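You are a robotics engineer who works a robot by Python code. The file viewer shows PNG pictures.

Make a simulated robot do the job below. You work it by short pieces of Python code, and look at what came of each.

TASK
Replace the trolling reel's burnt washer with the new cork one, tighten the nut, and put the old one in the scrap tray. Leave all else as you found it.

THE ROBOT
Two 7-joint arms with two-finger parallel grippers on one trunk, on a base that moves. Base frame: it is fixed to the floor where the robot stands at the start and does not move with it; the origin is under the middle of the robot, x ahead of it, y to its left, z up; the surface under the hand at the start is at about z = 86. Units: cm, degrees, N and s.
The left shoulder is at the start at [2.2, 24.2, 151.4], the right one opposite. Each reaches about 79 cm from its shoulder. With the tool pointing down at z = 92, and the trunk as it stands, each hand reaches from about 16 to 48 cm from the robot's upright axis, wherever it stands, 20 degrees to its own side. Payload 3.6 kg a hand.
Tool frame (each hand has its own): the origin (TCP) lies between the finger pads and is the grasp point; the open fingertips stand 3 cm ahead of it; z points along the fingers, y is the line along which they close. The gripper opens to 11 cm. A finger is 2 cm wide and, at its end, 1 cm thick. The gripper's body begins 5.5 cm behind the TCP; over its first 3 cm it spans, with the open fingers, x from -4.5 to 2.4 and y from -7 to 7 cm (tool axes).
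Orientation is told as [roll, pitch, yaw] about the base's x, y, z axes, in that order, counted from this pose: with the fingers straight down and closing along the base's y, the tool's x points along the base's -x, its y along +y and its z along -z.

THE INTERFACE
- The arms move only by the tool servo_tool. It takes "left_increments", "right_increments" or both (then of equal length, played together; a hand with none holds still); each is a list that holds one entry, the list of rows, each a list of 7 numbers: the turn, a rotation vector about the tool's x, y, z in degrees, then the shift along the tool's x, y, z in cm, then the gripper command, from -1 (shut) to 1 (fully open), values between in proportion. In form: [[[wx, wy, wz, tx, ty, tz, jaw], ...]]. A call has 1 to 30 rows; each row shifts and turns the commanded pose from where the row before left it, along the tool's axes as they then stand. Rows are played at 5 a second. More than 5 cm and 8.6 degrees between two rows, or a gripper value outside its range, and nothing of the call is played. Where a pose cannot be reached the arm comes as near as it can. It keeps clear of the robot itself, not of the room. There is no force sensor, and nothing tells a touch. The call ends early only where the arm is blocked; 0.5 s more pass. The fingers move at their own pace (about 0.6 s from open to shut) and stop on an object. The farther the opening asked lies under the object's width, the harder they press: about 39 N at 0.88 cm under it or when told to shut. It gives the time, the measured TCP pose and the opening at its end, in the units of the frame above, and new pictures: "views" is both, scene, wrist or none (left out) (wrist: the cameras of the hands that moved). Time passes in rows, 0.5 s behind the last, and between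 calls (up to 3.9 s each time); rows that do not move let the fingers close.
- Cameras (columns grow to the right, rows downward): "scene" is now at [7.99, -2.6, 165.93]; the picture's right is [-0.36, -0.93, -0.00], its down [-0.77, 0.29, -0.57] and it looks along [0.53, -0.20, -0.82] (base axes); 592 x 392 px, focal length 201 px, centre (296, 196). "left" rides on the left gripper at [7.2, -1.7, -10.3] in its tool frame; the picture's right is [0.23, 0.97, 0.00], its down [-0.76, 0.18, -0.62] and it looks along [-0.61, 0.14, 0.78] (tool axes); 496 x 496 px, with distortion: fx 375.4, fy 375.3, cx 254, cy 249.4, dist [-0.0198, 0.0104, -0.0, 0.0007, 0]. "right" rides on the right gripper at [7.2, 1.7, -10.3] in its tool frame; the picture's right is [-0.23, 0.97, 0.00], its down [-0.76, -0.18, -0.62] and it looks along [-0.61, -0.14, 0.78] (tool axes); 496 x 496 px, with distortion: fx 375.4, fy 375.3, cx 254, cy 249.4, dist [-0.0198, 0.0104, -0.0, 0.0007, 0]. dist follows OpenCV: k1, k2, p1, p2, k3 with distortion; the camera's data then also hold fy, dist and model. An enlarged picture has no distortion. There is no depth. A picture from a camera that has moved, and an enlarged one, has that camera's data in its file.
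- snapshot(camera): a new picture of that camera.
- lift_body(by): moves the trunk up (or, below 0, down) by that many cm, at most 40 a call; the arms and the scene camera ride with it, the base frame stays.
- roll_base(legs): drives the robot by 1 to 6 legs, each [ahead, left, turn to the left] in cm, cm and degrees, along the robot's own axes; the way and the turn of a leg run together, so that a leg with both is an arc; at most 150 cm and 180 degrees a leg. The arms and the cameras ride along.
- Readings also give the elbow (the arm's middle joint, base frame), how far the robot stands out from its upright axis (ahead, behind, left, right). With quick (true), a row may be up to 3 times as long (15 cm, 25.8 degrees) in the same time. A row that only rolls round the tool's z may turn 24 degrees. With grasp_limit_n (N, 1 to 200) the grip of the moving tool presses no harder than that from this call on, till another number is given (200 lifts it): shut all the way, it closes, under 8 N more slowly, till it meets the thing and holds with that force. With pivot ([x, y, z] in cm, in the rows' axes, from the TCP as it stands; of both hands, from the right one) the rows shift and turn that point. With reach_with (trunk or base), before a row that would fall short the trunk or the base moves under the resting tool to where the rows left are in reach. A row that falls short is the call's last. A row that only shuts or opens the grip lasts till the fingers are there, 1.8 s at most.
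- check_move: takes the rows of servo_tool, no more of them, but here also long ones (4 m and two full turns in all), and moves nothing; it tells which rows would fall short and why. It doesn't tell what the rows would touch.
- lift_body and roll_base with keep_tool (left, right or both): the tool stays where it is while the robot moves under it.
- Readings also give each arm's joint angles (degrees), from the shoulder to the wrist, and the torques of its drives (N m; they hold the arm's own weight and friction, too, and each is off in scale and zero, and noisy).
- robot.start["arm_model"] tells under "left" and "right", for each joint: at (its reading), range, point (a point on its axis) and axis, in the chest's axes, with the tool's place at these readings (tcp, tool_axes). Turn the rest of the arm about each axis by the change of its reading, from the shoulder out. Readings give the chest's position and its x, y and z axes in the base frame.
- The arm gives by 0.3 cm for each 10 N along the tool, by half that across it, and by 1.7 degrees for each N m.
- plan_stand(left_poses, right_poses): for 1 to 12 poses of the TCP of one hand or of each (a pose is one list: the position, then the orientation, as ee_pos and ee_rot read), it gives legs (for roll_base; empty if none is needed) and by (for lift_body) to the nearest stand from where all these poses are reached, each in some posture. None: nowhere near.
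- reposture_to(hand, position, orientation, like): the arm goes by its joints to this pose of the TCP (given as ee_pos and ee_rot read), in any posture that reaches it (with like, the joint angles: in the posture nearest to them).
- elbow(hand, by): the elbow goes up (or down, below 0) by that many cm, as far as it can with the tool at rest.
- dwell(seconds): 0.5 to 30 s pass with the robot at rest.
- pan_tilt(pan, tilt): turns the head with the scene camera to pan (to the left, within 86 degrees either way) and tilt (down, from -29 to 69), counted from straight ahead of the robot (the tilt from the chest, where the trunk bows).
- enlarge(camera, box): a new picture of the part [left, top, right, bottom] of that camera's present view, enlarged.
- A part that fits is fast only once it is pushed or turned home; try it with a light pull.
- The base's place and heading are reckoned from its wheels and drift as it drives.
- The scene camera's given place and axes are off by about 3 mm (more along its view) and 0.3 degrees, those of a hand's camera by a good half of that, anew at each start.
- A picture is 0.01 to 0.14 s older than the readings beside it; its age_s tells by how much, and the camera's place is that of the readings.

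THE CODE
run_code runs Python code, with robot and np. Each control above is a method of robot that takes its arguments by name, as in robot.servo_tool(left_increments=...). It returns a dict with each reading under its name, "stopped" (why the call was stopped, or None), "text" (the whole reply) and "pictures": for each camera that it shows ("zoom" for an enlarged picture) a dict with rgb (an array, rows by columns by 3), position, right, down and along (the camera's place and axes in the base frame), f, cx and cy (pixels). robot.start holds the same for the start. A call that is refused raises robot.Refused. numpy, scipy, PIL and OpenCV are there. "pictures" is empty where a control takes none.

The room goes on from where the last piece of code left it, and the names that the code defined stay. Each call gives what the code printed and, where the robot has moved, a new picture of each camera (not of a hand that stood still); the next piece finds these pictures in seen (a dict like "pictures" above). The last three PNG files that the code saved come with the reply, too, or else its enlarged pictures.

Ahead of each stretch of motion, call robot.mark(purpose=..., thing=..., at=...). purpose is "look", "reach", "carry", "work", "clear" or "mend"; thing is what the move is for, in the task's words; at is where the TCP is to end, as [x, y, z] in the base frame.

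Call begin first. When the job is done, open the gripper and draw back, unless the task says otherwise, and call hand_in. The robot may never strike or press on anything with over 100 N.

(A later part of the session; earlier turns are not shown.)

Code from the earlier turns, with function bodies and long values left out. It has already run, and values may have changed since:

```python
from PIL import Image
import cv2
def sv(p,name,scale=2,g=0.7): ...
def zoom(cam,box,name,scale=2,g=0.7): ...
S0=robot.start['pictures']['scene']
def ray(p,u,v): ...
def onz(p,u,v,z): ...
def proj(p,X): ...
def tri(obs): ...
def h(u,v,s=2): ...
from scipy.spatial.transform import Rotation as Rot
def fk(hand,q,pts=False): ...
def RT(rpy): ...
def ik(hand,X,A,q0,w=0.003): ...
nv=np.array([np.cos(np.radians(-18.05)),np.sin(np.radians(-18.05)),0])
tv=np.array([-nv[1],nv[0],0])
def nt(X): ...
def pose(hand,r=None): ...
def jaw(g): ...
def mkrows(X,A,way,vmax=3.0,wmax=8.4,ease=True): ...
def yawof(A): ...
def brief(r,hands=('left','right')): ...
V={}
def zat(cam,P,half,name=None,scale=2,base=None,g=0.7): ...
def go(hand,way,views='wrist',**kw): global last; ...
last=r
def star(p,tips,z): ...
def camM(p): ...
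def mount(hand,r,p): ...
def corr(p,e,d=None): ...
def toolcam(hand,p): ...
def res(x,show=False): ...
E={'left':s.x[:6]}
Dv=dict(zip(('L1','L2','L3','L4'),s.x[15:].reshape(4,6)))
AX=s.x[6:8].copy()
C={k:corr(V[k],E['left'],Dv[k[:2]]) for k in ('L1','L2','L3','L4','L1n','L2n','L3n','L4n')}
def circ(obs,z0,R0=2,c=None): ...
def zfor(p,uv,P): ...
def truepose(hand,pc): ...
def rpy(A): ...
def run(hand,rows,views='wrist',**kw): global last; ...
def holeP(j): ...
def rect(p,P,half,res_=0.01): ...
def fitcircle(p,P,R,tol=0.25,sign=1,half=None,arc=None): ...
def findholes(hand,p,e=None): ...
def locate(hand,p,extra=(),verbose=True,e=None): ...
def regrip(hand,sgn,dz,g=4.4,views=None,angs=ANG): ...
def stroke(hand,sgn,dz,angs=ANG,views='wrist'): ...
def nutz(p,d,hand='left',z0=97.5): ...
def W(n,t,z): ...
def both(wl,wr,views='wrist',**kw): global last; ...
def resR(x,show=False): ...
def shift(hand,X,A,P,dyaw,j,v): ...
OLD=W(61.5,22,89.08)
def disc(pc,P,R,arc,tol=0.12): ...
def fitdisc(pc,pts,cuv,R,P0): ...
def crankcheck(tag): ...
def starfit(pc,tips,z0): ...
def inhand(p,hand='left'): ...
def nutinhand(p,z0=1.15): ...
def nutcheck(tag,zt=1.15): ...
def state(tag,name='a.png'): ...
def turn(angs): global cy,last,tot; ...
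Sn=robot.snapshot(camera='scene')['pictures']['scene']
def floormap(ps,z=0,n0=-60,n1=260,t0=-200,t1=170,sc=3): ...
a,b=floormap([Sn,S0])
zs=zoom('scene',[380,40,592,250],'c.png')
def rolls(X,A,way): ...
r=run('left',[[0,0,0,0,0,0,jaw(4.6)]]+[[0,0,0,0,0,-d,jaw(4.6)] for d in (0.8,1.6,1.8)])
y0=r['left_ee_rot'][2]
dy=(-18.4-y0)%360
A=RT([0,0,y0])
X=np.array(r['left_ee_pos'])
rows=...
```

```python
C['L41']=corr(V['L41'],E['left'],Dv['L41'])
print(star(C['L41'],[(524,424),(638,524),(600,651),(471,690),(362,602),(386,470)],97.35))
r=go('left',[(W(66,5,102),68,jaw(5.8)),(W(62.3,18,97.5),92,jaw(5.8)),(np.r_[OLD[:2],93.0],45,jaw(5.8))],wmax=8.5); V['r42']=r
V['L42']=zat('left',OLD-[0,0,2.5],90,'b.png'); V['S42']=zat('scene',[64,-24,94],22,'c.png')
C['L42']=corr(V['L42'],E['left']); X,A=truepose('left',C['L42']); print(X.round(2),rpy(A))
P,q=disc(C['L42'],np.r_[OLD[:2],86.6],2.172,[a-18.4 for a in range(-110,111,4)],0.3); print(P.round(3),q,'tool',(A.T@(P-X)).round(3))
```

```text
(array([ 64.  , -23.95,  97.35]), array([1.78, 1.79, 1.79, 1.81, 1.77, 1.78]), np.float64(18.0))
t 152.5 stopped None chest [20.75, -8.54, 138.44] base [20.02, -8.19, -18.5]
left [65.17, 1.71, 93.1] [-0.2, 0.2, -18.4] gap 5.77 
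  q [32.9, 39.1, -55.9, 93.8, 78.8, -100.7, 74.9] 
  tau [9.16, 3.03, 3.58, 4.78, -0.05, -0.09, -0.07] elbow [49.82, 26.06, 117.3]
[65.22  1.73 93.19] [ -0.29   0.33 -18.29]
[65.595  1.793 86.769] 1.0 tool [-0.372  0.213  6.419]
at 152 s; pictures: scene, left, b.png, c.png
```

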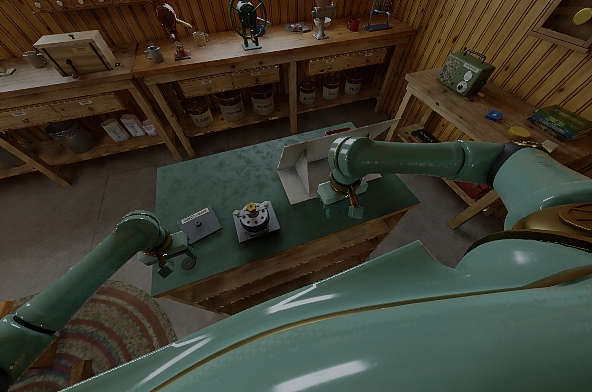

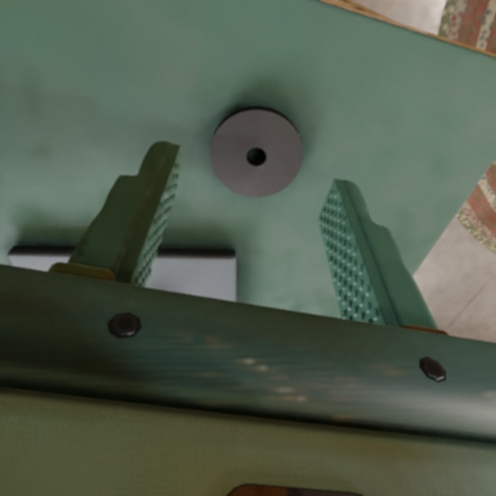

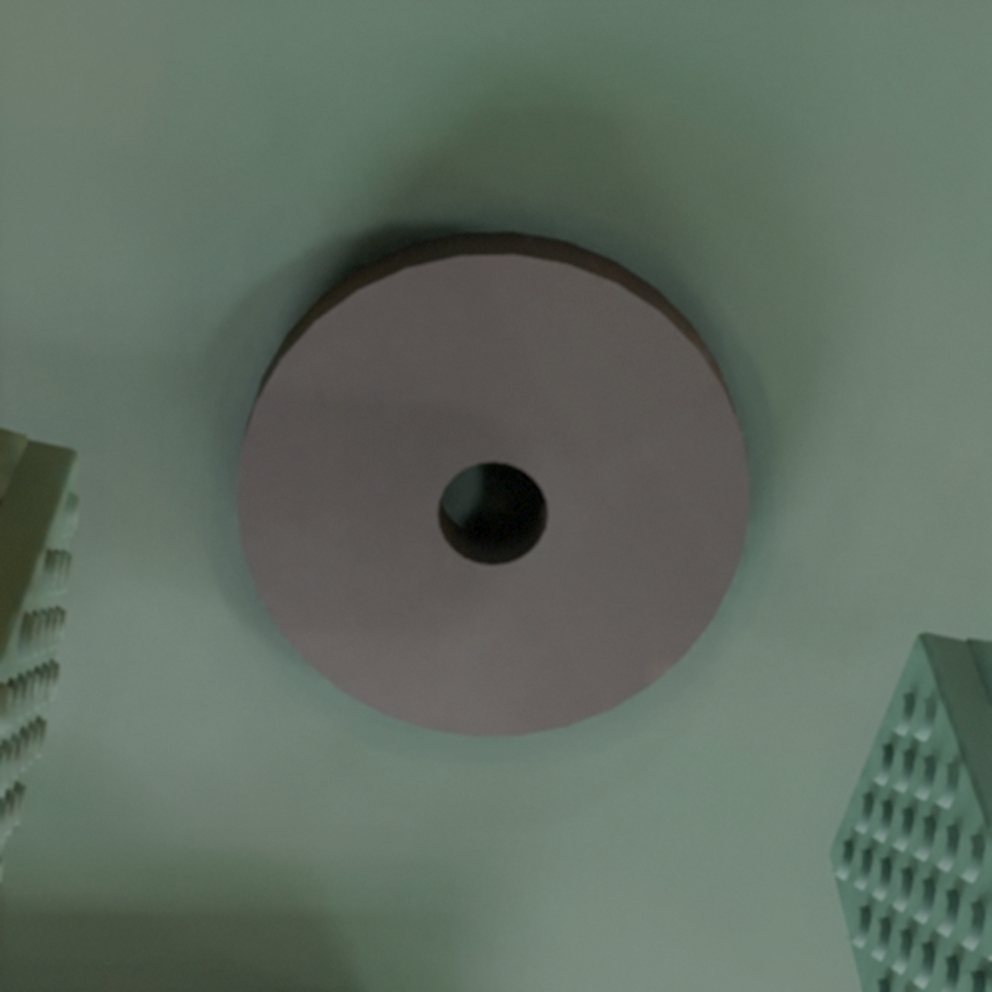

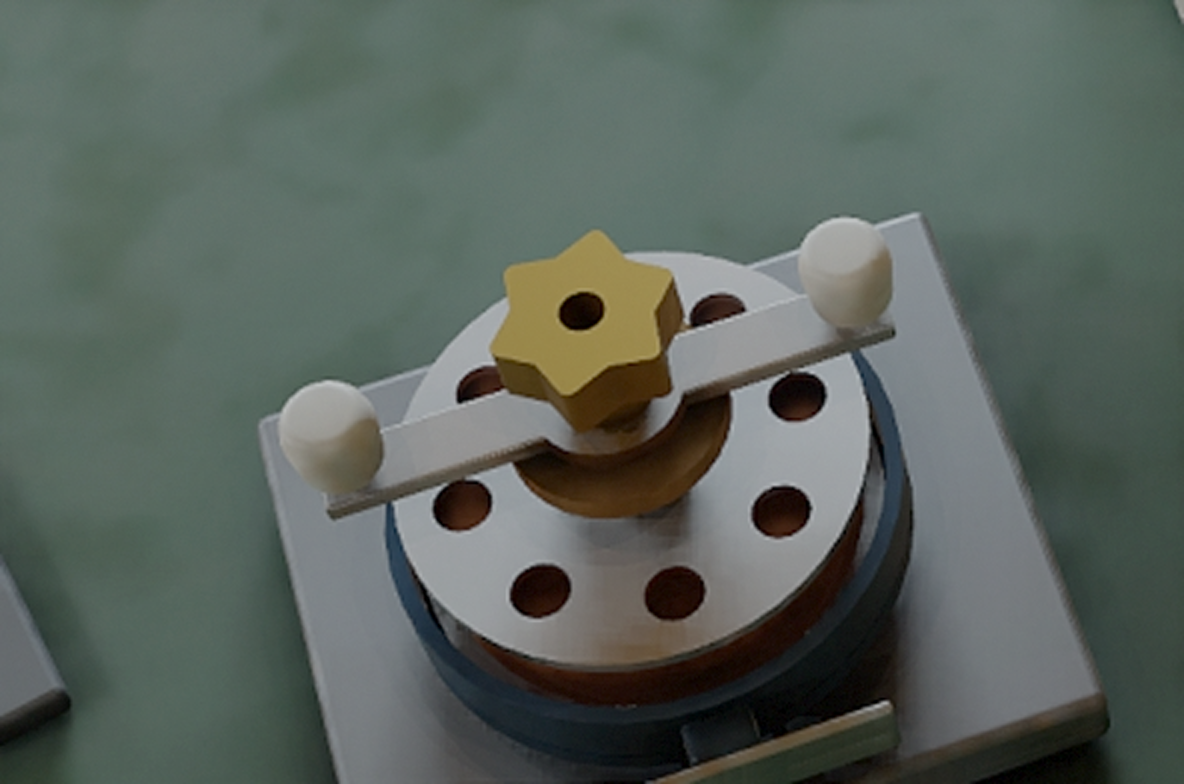

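```python
Ad=RT([0,0,-18.4])
rows=shift('left',X,Ad,np.r_[P[:2],X[2]-3.6],0,jaw(5.6),1.2)+[[0,0,0,0,0,0.38,jaw(5.6)],[0,0,0,0,0,0,jaw(5.6)],[0,0,0,0,0,0,-1]]
r=run('left',rows,grasp_limit_n=20); V['r43']=r
V['L43']=zat('left',OLD-[0,0,2.5],90,'a.png')
if 3.9<r['left_finger_gap']<4.5:
    robot.mark(purpose="carry",thing="the burnt washer to the scrap tray",at=list(W(97.5,-55.5,89.5).round(1)))
    X,A=pose('left')
    r=go('left',[(X+[0,0,1.5],0,-1,0.8),(W(60,19,97),0,-1,2.5),(W(55,12,104),0,-1,2.8)]); print(r['stands out'],nt(np.array(r['left_elbow'])),nt(np.array(r['right_elbow'])))
    Xl,Al=pose('left'); V['L44']=zat('left',Xl+Al@[0,0,2.5],90,'b.png')
```

```text
t 154.7 stopped None chest [20.73, -8.53, 138.44] base [20.02, -8.19, -18.5]
left [65.42, 1.87, 89.09] [0.2, 0.2, -18.4] gap 4.33 
  q [31.3, 35.6, -56.5, 85.7, 73.1, -94.0, 68.8] 
  tau [9.41, 2.26, 3.5, 4.16, -0.13, -0.06, 0.0] elbow [49.08, 24.08, 115.47]
t 156.9 stopped None chest [20.73, -8.57, 138.44] base [20.02, -8.19, -18.5]
left [55.77, -5.55, 104.02] [-0.2, 0.0, -18.3] gap 4.33 
  q [44.3, 36.3, -66.1, 119.0, 97.6, -124.6, 115.2] 
  tau [9.3, 0.25, 3.97, 3.87, 0.0, 0.09, -0.07] elbow [53.41, 23.26, 119.91]
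[39.2, 31.0, 47.5, 55.5] [ 43.6  38.7 119.9] [ 39.1 -50.3 126.2]
at 157 s; pictures: scene, left, a.png, b.png
```

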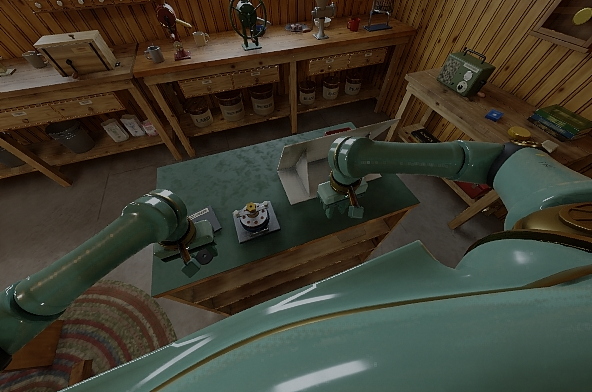

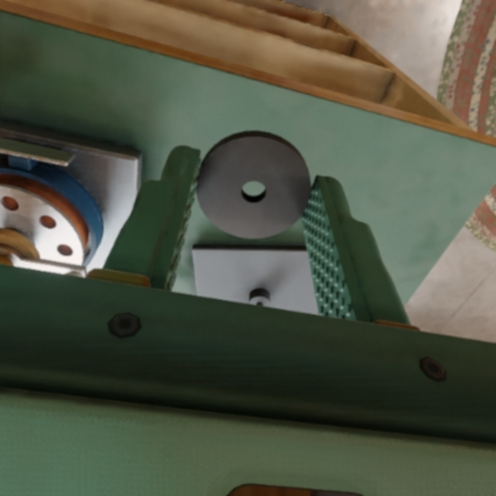

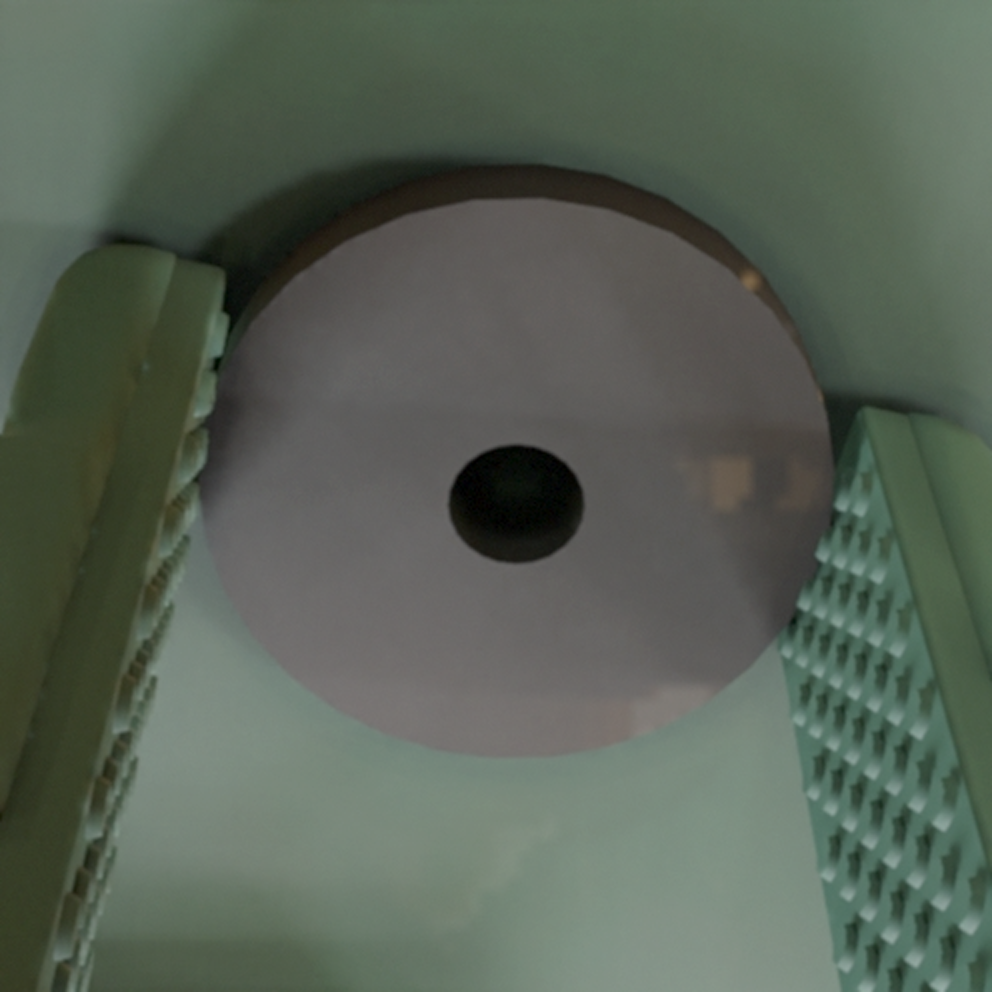

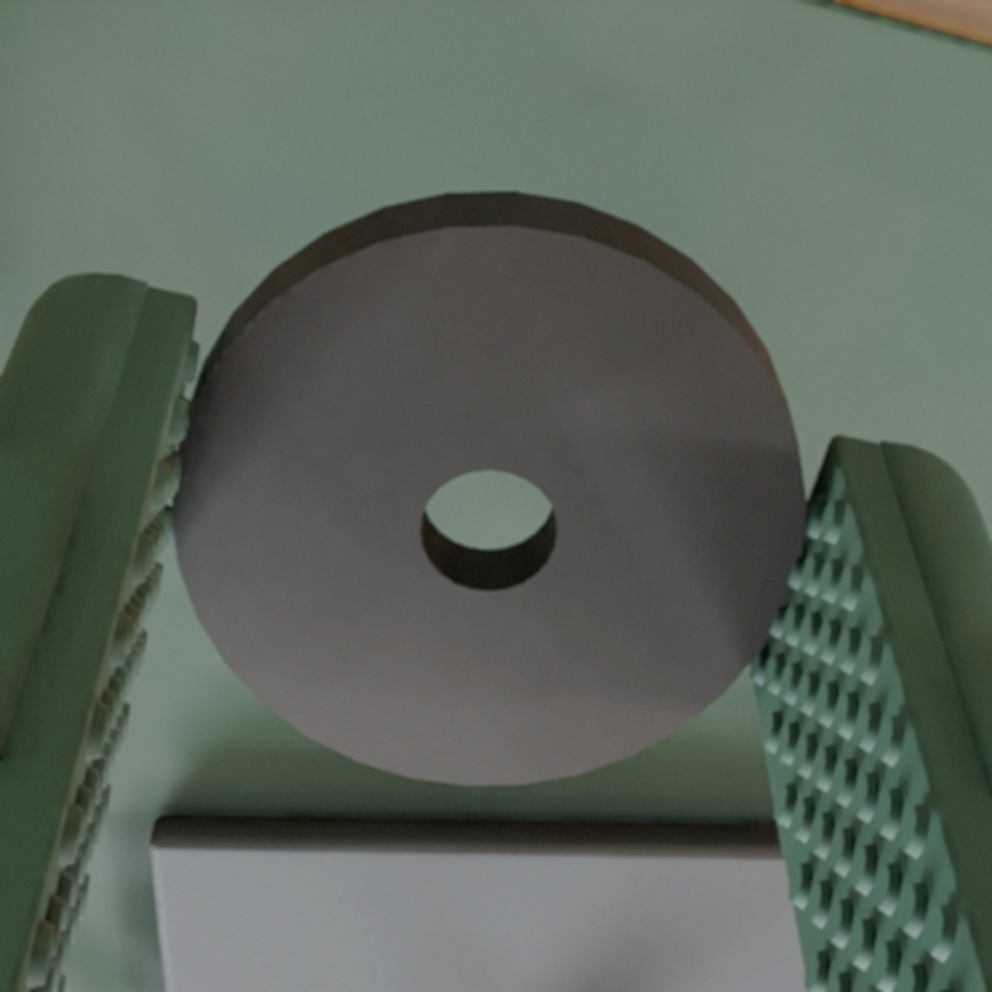

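```python
last=r=robot.lift_body(by=8); brief(r)
robot.mark(purpose="look",thing="the way to the scrap tray",at=r['left_ee_pos'])
r=robot.pan_tilt(pan=-84,tilt=45); last=r
S5=r['pictures']['scene']; sv(S5,'a.png')
a,=floormap([S5],n0=-100,n1=160,t0=-220,t1=60); Image.fromarray(a).save('b.png')
```

```text
t 158.5 stopped None chest [20.21, -8.31, 146.33] base [20.02, -8.19, -18.5]
left [56.03, -5.57, 111.89] [-0.2, -0.2, -18.3] gap 4.33 
  q [63.7, 39.4, -89.2, 117.7, 95.8, -102.6, 111.5] 
  tau [10.34, 0.64, 4.57, 2.71, 0.02, -0.13, -0.04] elbow [56.99, 23.25, 134.58]
right [42.66, -40.18, 113.88] [0.5, 0.2, -18.0] gap 3.01 
  q [58.4, 57.1, -80.6, 126.1, 98.3, -103.2, 100.2] 
  tau [10.47, 3.85, 4.94, 1.41, 0.04, -0.02, -0.03] elbow [22.0, -60.55, 136.47]
at 160 s; pictures: scene, right, left, a.png, b.png
```

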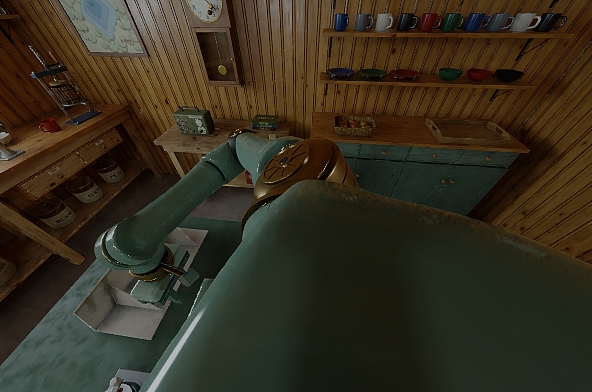

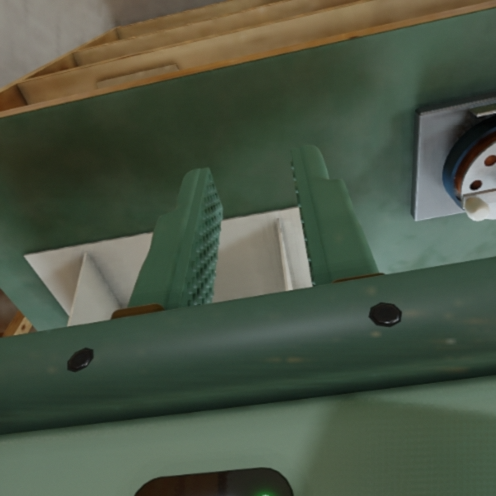

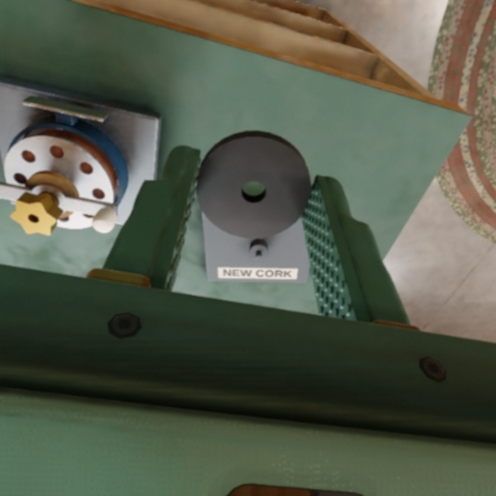

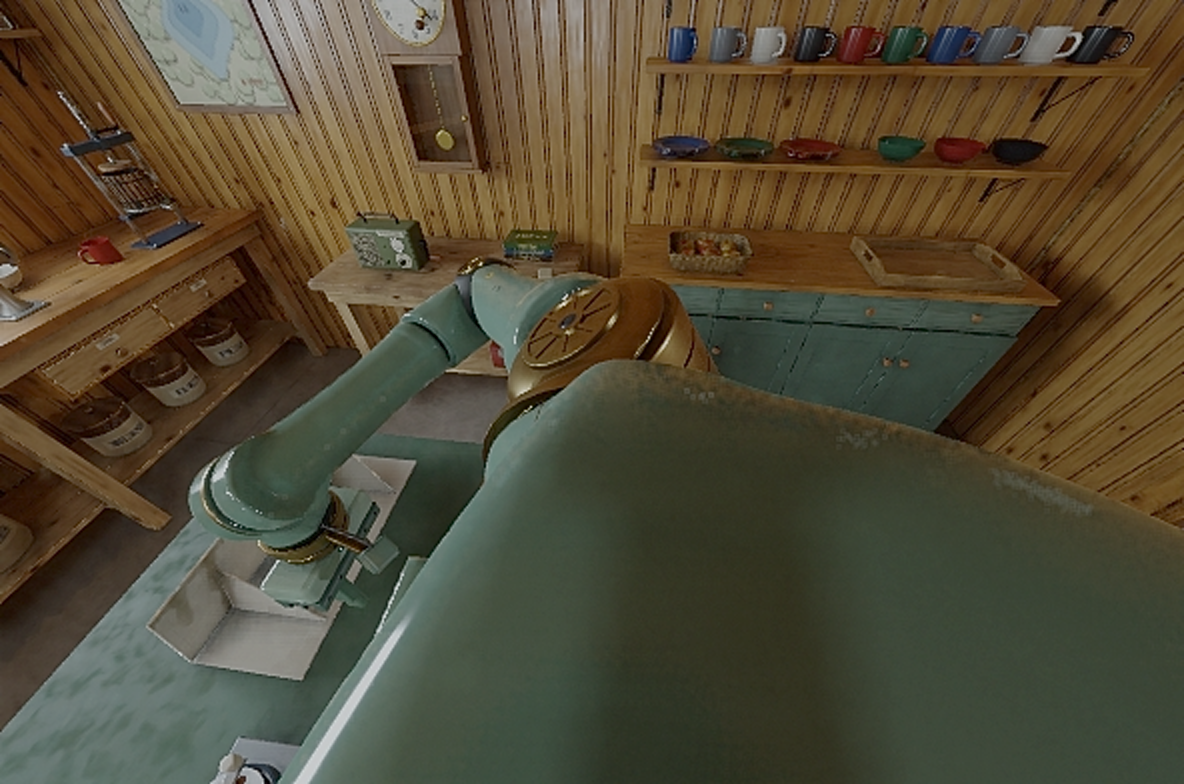

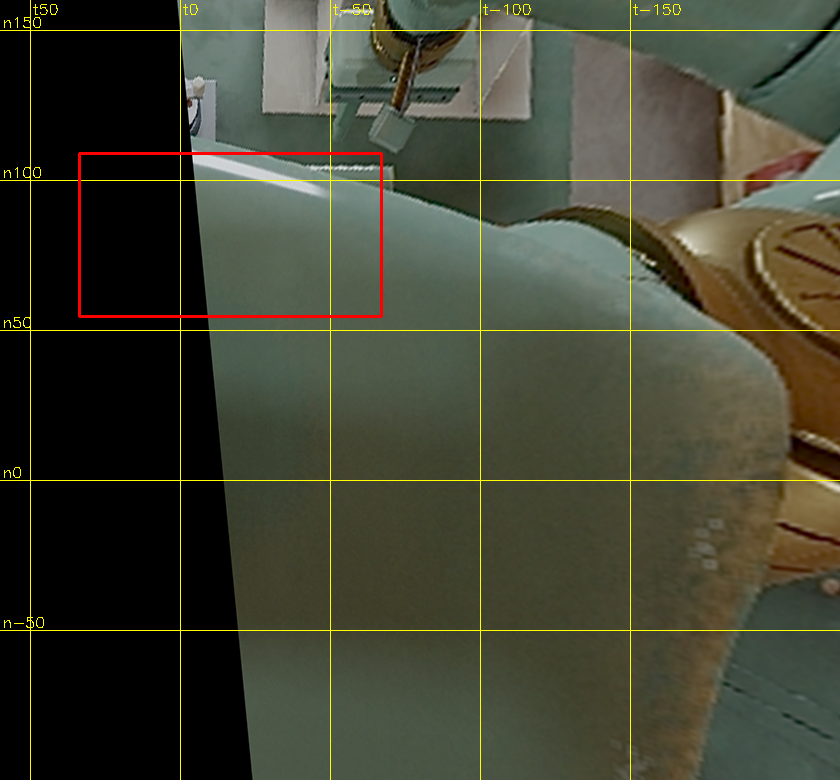

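```python
for z in (80,85,90,95): print(z,'sideboard front',nt(onz(S5,*h(622,277),z)),nt(onz(S5,*h(1058,303),z)),'back',nt(onz(S5,*h(630,226),z)))
for z in (72,76,80): print(z,'side table',nt(onz(S5,*h(308,283),z)),nt(onz(zs,*h(490,128),z)),nt(onz(zs,*h(1085,462),z)))
print('leg',nt(onz(zs,*h(665,708),0)),nt(onz(zs,*h(645,688),0)),'wall',nt(onz(S5,*h(355,352),0)))
ps=[V['L2full'],V['r39']['pictures']['left'] if 'r39' in V else V['r6']['pictures']['left'],V['r41']['pictures']['left'],robot.snapshot(camera='right')['pictures']['right']]
ims=floormap(ps,n0=-50,n1=110,t0=-190,t1=20,sc=2.5)
Image.fromarray(np.vstack([np.hstack(ims[:2]),np.hstack(ims[2:])])).save('a.png')
zz=zoom('scene',[405,100,535,160],'b.png')
```

```text
80 sideboard front [  26.  -159.4   80. ] [-137.2 -155.8   80. ] back [  24.2 -210.2   80. ]
85 sideboard front [  25.8 -150.3   85. ] [-127.4 -146.9   85. ] back [  24.2 -198.    85. ]
90 sideboard front [  25.7 -141.2   90. ] [-117.6 -138.    90. ] back [  24.2 -185.8   90. ]
95 sideboard front [  25.5 -132.1   95. ] [-107.9 -129.1   95. ] back [  24.1 -173.6   95. ]
72 side table [ 162.9 -155.4   72. ] [ 166.4 -158.5   72. ] [  48.6 -171.9   72. ]
76 side table [ 156.7 -148.9   76. ] [ 159.7 -150.9   76. ] [  47.7 -163.6   76. ]
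80 side table [ 150.5 -142.5   80. ] [ 152.9 -143.3   80. ] [  46.8 -155.3   80. ]
leg [  50.1 -152.4    0. ] [  55.6 -152.     0. ] wall [ 193.2 -193.4    0. ]
at 160 s; pictures: a.png, b.png
```

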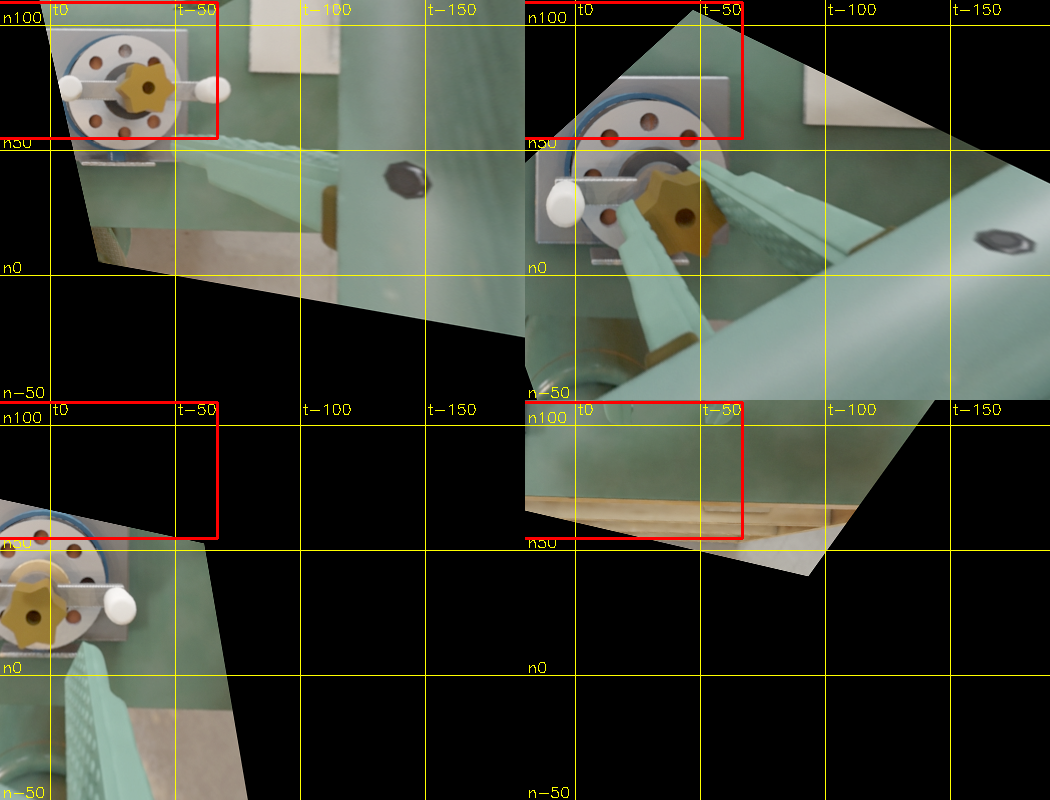

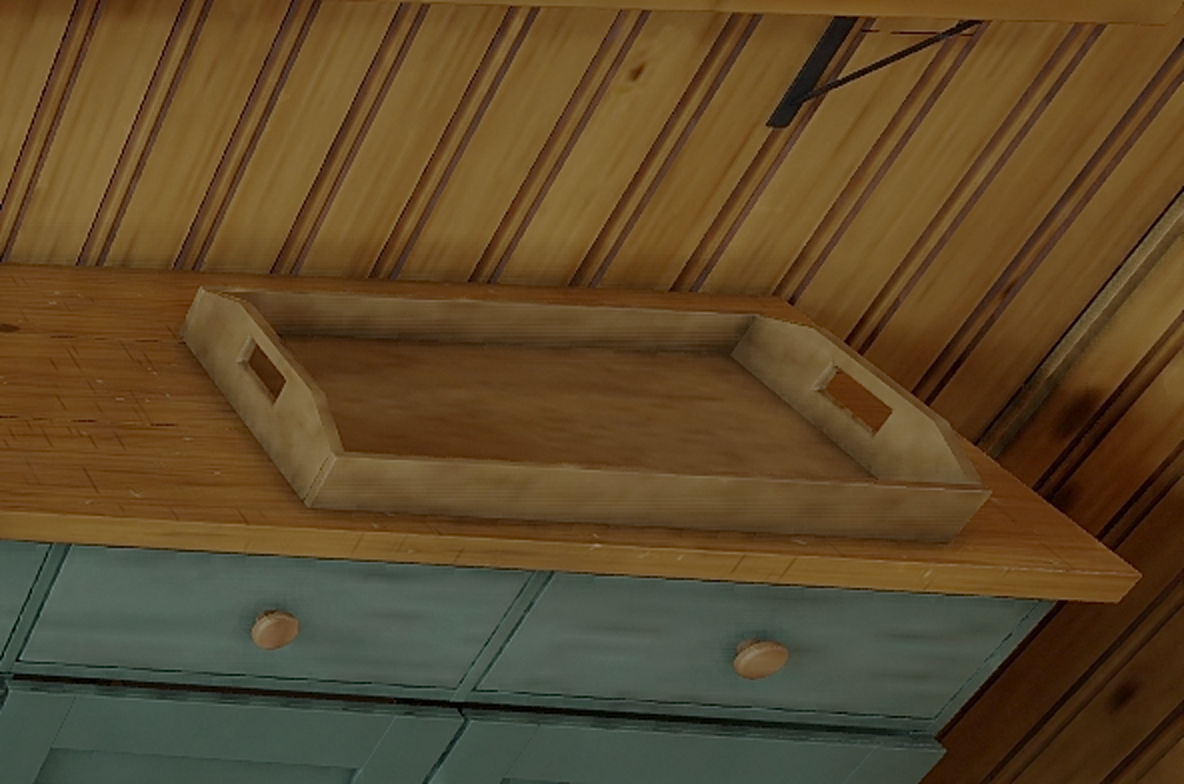

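```python
robot.mark(purpose="carry",thing="the burnt washer to the scrap tray",at=list(W(97.5,-55.5,89.5).round(1)))
r=robot.pan_tilt(pan=20,tilt=50)
r=robot.roll_base(legs=[[-6,-20,0],[0,-84,0]]); last=r; brief(r); print(r['stands out'])
b=r['robot x, y, heading']; print('base nt',nt(np.array([b[0],b[1],0])))
S6=r['pictures']['scene']; sv(S6,'a.png')
a,=floormap([S6],n0=0,n1=240,t0=-220,t1=40); Image.fromarray(a).save('b.png')
```

```text
t 169.8 stopped None chest [-19.11, -106.88, 146.45] base [-19.48, -106.69, -19.0]
left [16.86, -104.37, 111.95] [-0.2, -0.2, -18.7] gap 4.33 
  q [63.7, 39.4, -89.2, 117.7, 95.9, -102.7, 111.6] 
  tau [9.96, 0.55, 4.52, 2.99, -0.07, -0.09, 0.0] elbow [18.36, -75.36, 134.62]
right [3.09, -138.79, 114.12] [0.2, 0.1, -18.5] gap 3.01 
  q [58.6, 56.9, -80.8, 126.3, 98.3, -103.7, 100.8] 
  tau [10.28, 3.04, 4.77, 1.19, -0.03, 0.06, -0.03] elbow [-17.26, -159.05, 136.3]
[39.1, 32.6, 47.7, 55.3]
base nt [  14.5 -107.5    0. ]
at 170 s; pictures: scene, right, left, a.png, b.png
```

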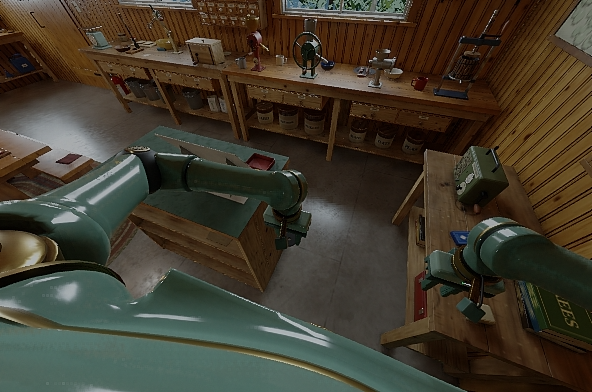

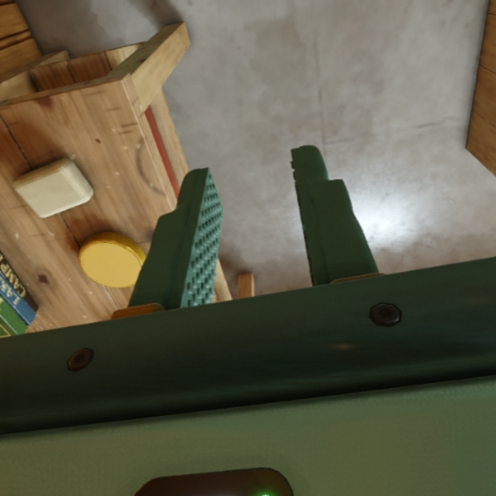

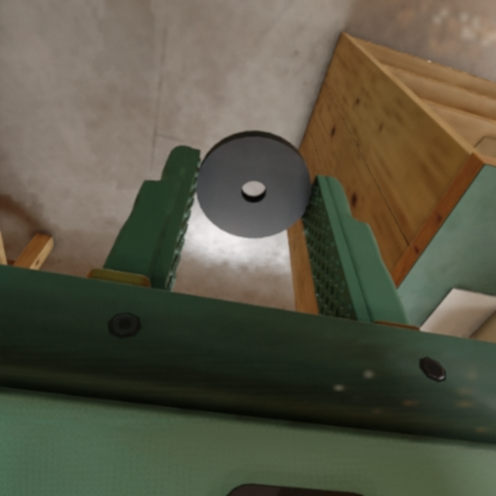

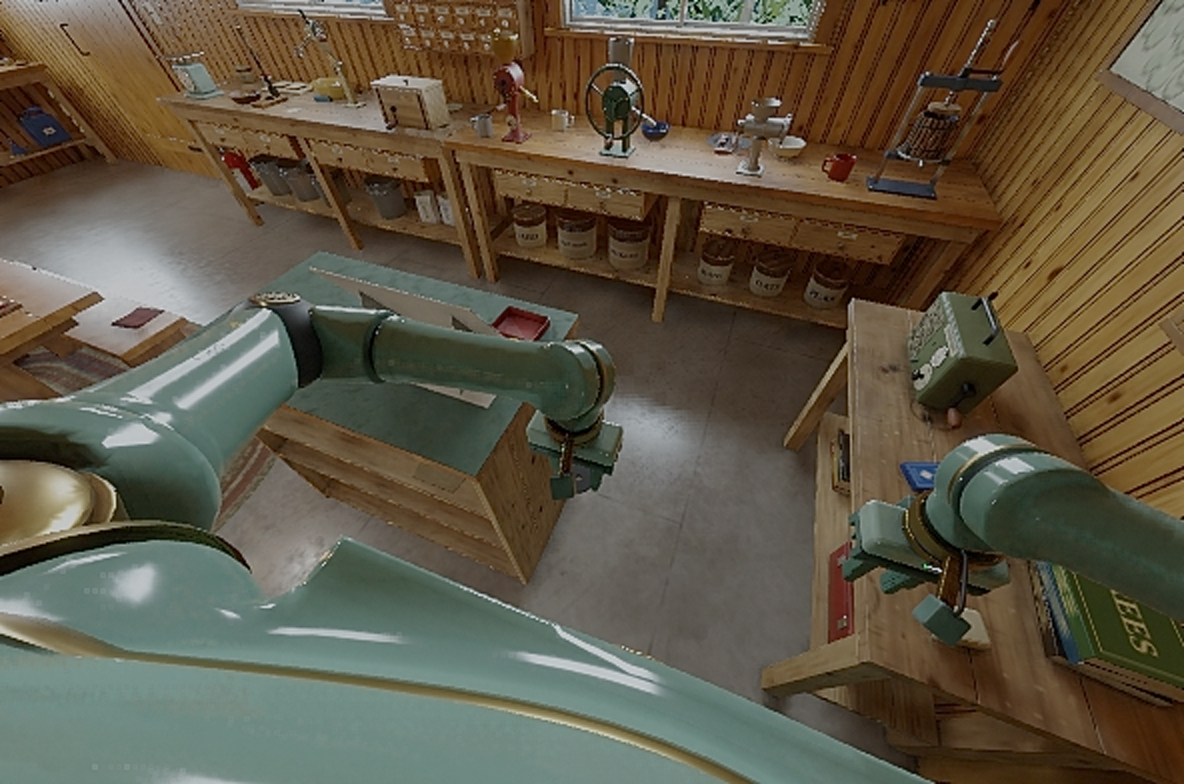

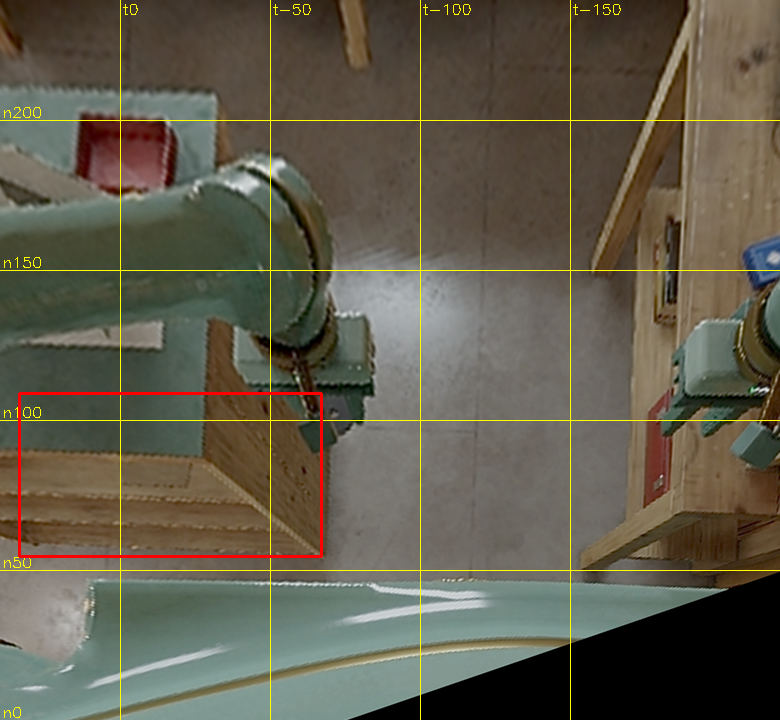

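```python
zt2=zoom('scene',[232,142,292,182],'b.png')
print('bench corner',nt(onz(S6,*h(476,475),86)),nt(onz(S6,*h(578,314),86)))
r=robot.pan_tilt(pan=55,tilt=55)
r=robot.roll_base(legs=[[62,1,0]]); last=r; brief(r); print(r['stands out'])
b=r['robot x, y, heading']; print('base nt',nt(np.array([b[0],b[1],0])))
S7=r['pictures']['scene']; sv(S7,'a.png')
zt3=zat('scene',W(97.5,-56.5,88),45,'c.png')
```

```text
bench corner [ 53.8 -68.8  86. ] [110.  -70.8  86. ]
t 178.3 stopped None chest [40.49, -126.44, 146.29] base [40.04, -126.37, -20.1]
left [76.49, -124.66, 111.96] [-0.2, -0.2, -19.7] gap 4.33 
  q [63.7, 39.4, -89.2, 117.7, 95.9, -102.7, 111.5] 
  tau [9.97, 0.02, 4.33, 2.92, -0.06, -0.07, 0.01] elbow [78.45, -95.77, 134.76]
right [62.32, -158.78, 114.21] [0.0, 0.2, -19.5] gap 3.01 
  q [58.6, 56.9, -80.8, 126.3, 98.3, -103.8, 100.8] 
  tau [10.05, 3.38, 4.72, 1.21, -0.04, 0.07, -0.07] elbow [40.96, -178.79, 136.37]
[39.1, 31.7, 47.8, 55.3]
base nt [  77.2 -107.7    0. ]
at 178 s; pictures: scene, right, left, b.png, a.png, c.png
```

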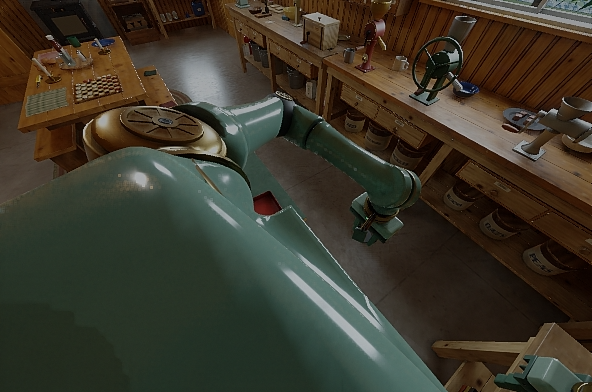

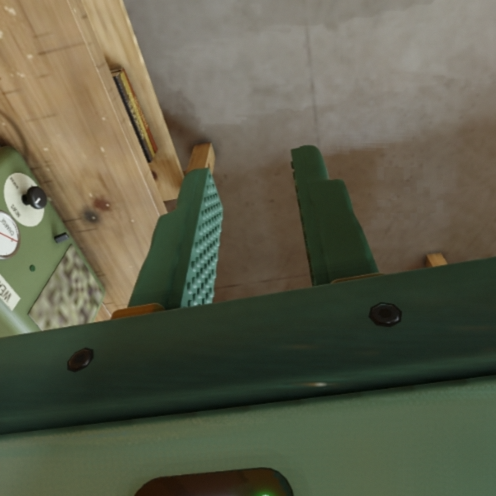

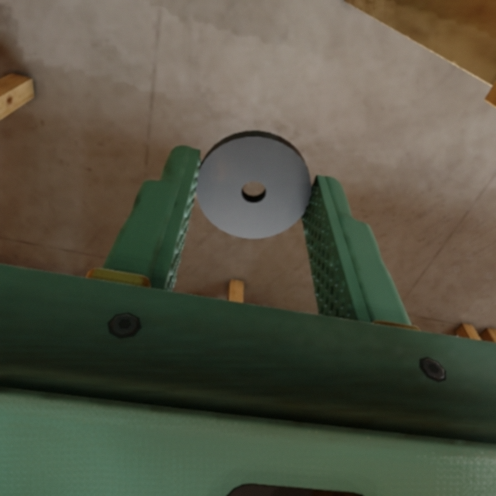

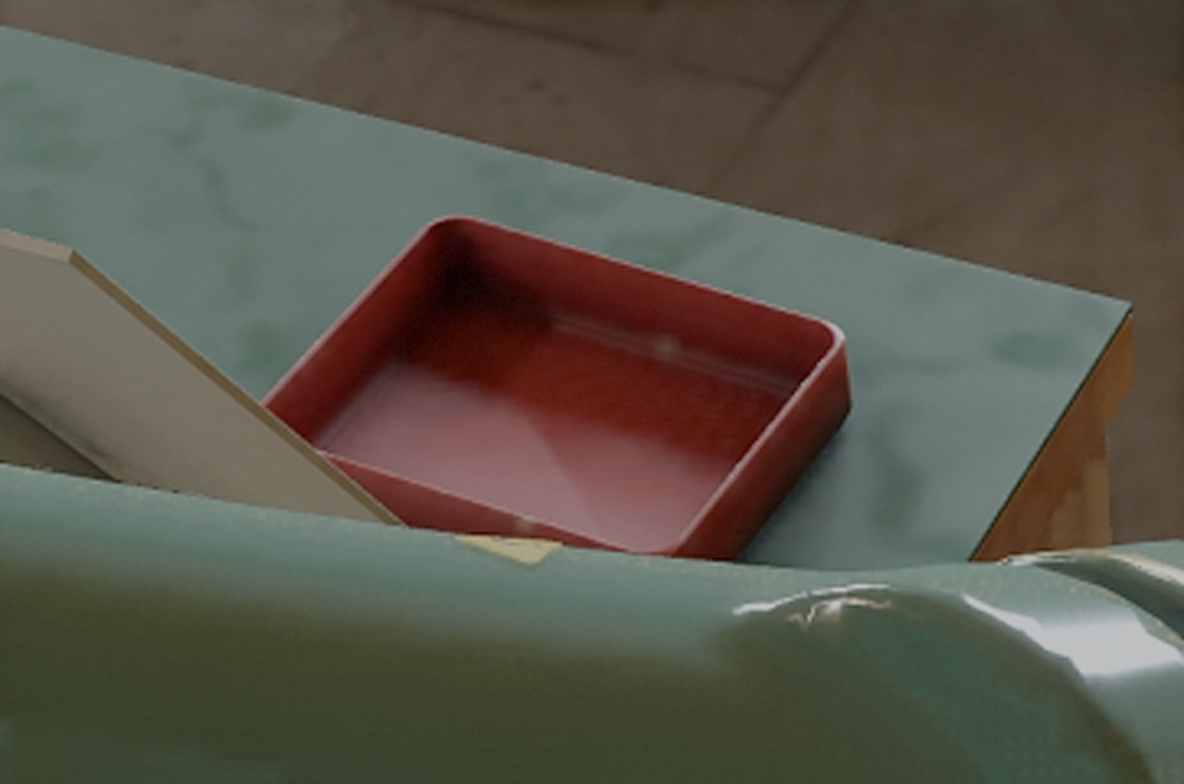

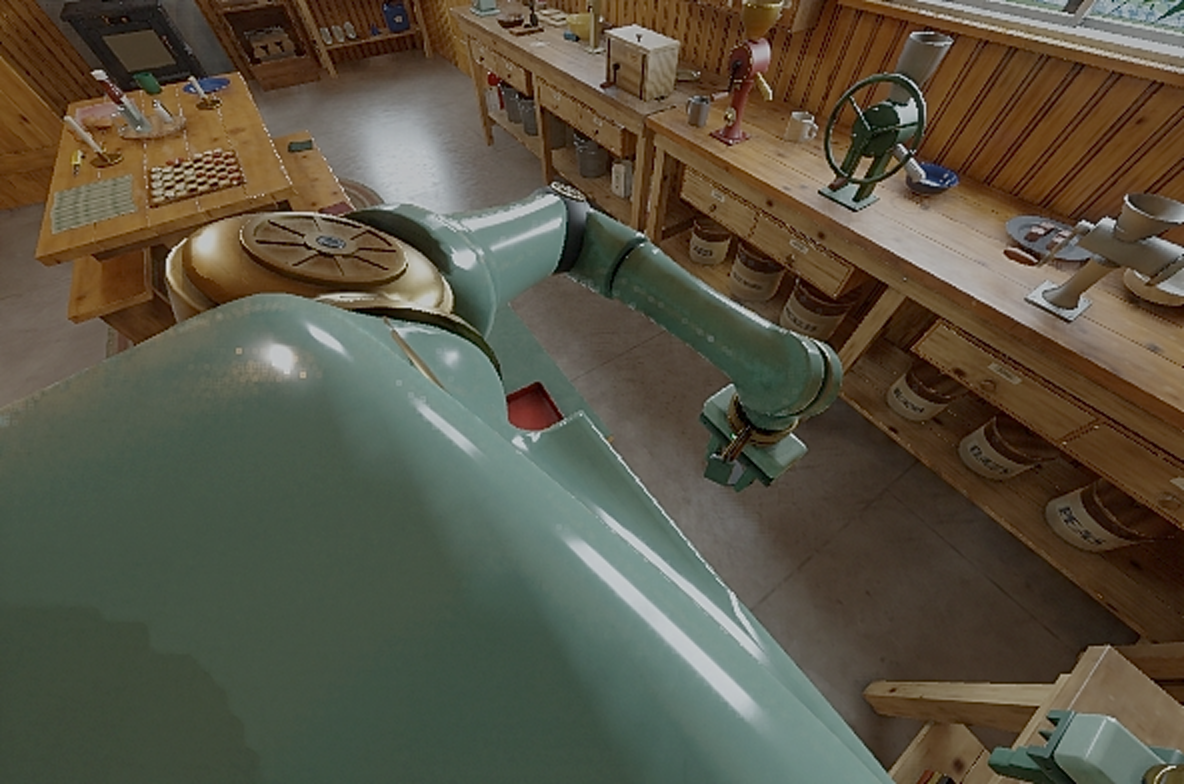

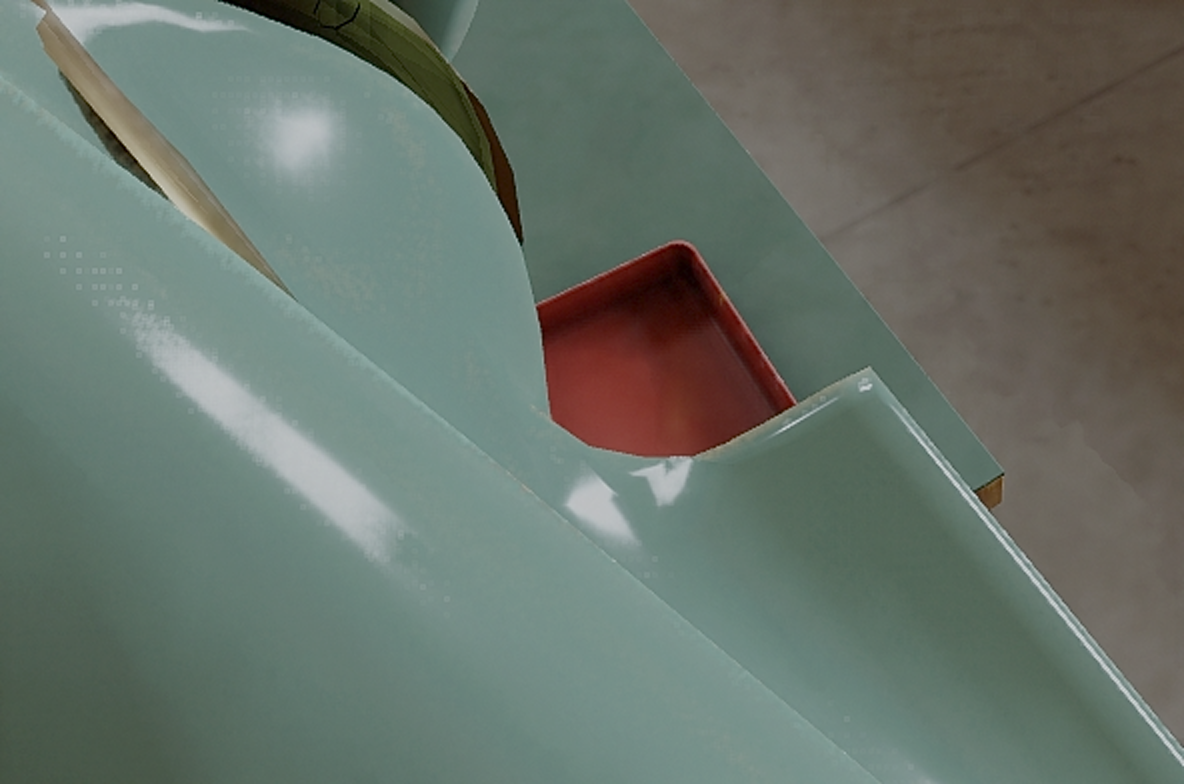

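```python
print('rim height',zfor(zt2,(846,345),onz(zt2,*h(851,410),86)))
for z in (89,89.6):
    print(z,'before',[nt(onz(zt2,*h(*uv),z)) for uv in [(448,208),(852,325),(672,562)]],'corner',nt(onz(zt2,*h(1131,303),86)))
    print(z,'now',nt(onz(zt3,*h(683,235),z)),'corner',nt(onz(zt3,*h(1003,473),86)))
for z in (108,111.5,115): print('easel top right',nt(onz(zt2,*h(72,250),z)))
c2=[onz(zt2,*h(*uv),89.3) for uv in [(448,208),(852,325),(672,562)]]
TR=(c2[0]+c2[2])/2+(onz(zt3,*h(683,235),89.3)-c2[0]); print('tray middle',TR.round(1),nt(TR))
X,A=pose('left')
way=[(W(104,-72,108),0,-1,3.5),(np.r_[TR[:2],99],0,-1,3.0)]
rows,_,_=mkrows(X,A,way+[(np.r_[TR[:2],89.6],0,-1,2)]); print(robot.check_move(left_increments=[rows])['text'])
Rc=np.array(last['chest axes']).T; cp=np.array(last['chest position']); q=np.array(last['left_joint angles'])
for Pw in (X,W(104,-72,108),np.r_[TR[:2],99],np.r_[TR[:2],89.6]):
    q,e=ik('left',Rc.T@(Pw-cp),Rc.T@A,q); pts=fk('left',q,True)[2]; print(q.round(0),round(e,2),'elbow',nt(Rc@pts[3]+cp),'wrist',nt(Rc@pts[5]+cp))
```

```text
rim height [ 77.09 -93.96  88.41]
89 before [array([103.7, -52.3,  89. ]), array([102.6, -65.6,  89. ]), array([ 92. , -64.8,  89. ])] corner [109.5 -71.4  86. ]
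89 now [105.9 -51.9  89. ] corner [111.5 -71.4  86. ]
89.6 before [array([103. , -52.8,  89.6]), array([102. , -65.9,  89.6]), array([ 91.4, -65.2,  89.6])] corner [109.5 -71.4  86. ]
89.6 now [105.7 -52.3  89.6] corner [111.5 -71.4  86. ]
easel top right [ 78.7 -59.2 108. ]
easel top right [ 75.1 -62.2 111.5]
easel top right [ 71.5 -65.2 115. ]
tray middle [ 77.  -86.4  89.3] [100.  -58.3  89.3]
every row is in reach
[  64.   39.  -89.  117.   96. -103.  112.] 0.0 elbow [104.3 -66.9 134.6] wrist [111.3 -94.8 131. ]
[ 55.  82. -94. 126.  80. -73.  73.] 0.0 elbow [ 87.4 -53.3 141.8] wrist [103.9 -71.9 127. ]
[  45.   86. -102.  101.   79.  -41.   38.] 0.0 elbow [ 84.8 -52.8 142.1] wrist [ 99.9 -58.3 118. ]
[  37.   70. -103.   81.   78.  -28.   33.] 0.0 elbow [ 88.7 -55.5 135.2] wrist [ 99.9 -58.3 108.6]
at 178 s; pictures: scene
```

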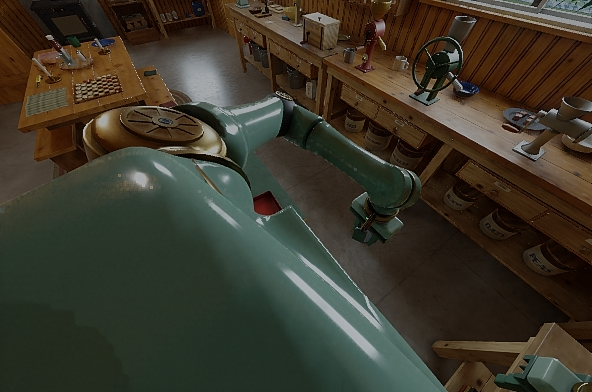

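```python
robot.mark(purpose="carry",thing="the burnt washer to the scrap tray",at=[round(TR[0],1),round(TR[1],1),89.5])
r=go('left',[(W(105,-73,108),0,-1,3.2),(W(101,-60.5,102),0,-1,2.8),(np.r_[TR[:2],96.5],0,-1,2.0)]); V['r50']=r; print(nt(np.array(r['left_elbow'])))
V['L50']=zat('left',np.r_[TR[:2],88],200,'a.png'); C['L50']=corr(V['L50'],E['left'])
```

```text
t 182.4 stopped None chest [40.33, -126.33, 146.43] base [40.03, -126.36, -20.1]
left [76.97, -86.36, 96.59] [-0.1, 0.1, -19.8] gap 4.33 
  q [34.7, 81.7, -93.4, 96.3, 77.6, -39.0, 37.3] 
  tau [3.94, 9.83, 2.55, 1.05, -0.05, -0.18, 0.07] elbow [64.88, -77.23, 140.12]
[ 85.6 -53.3 140.1]
at 182 s; pictures: scene, left, a.png
```

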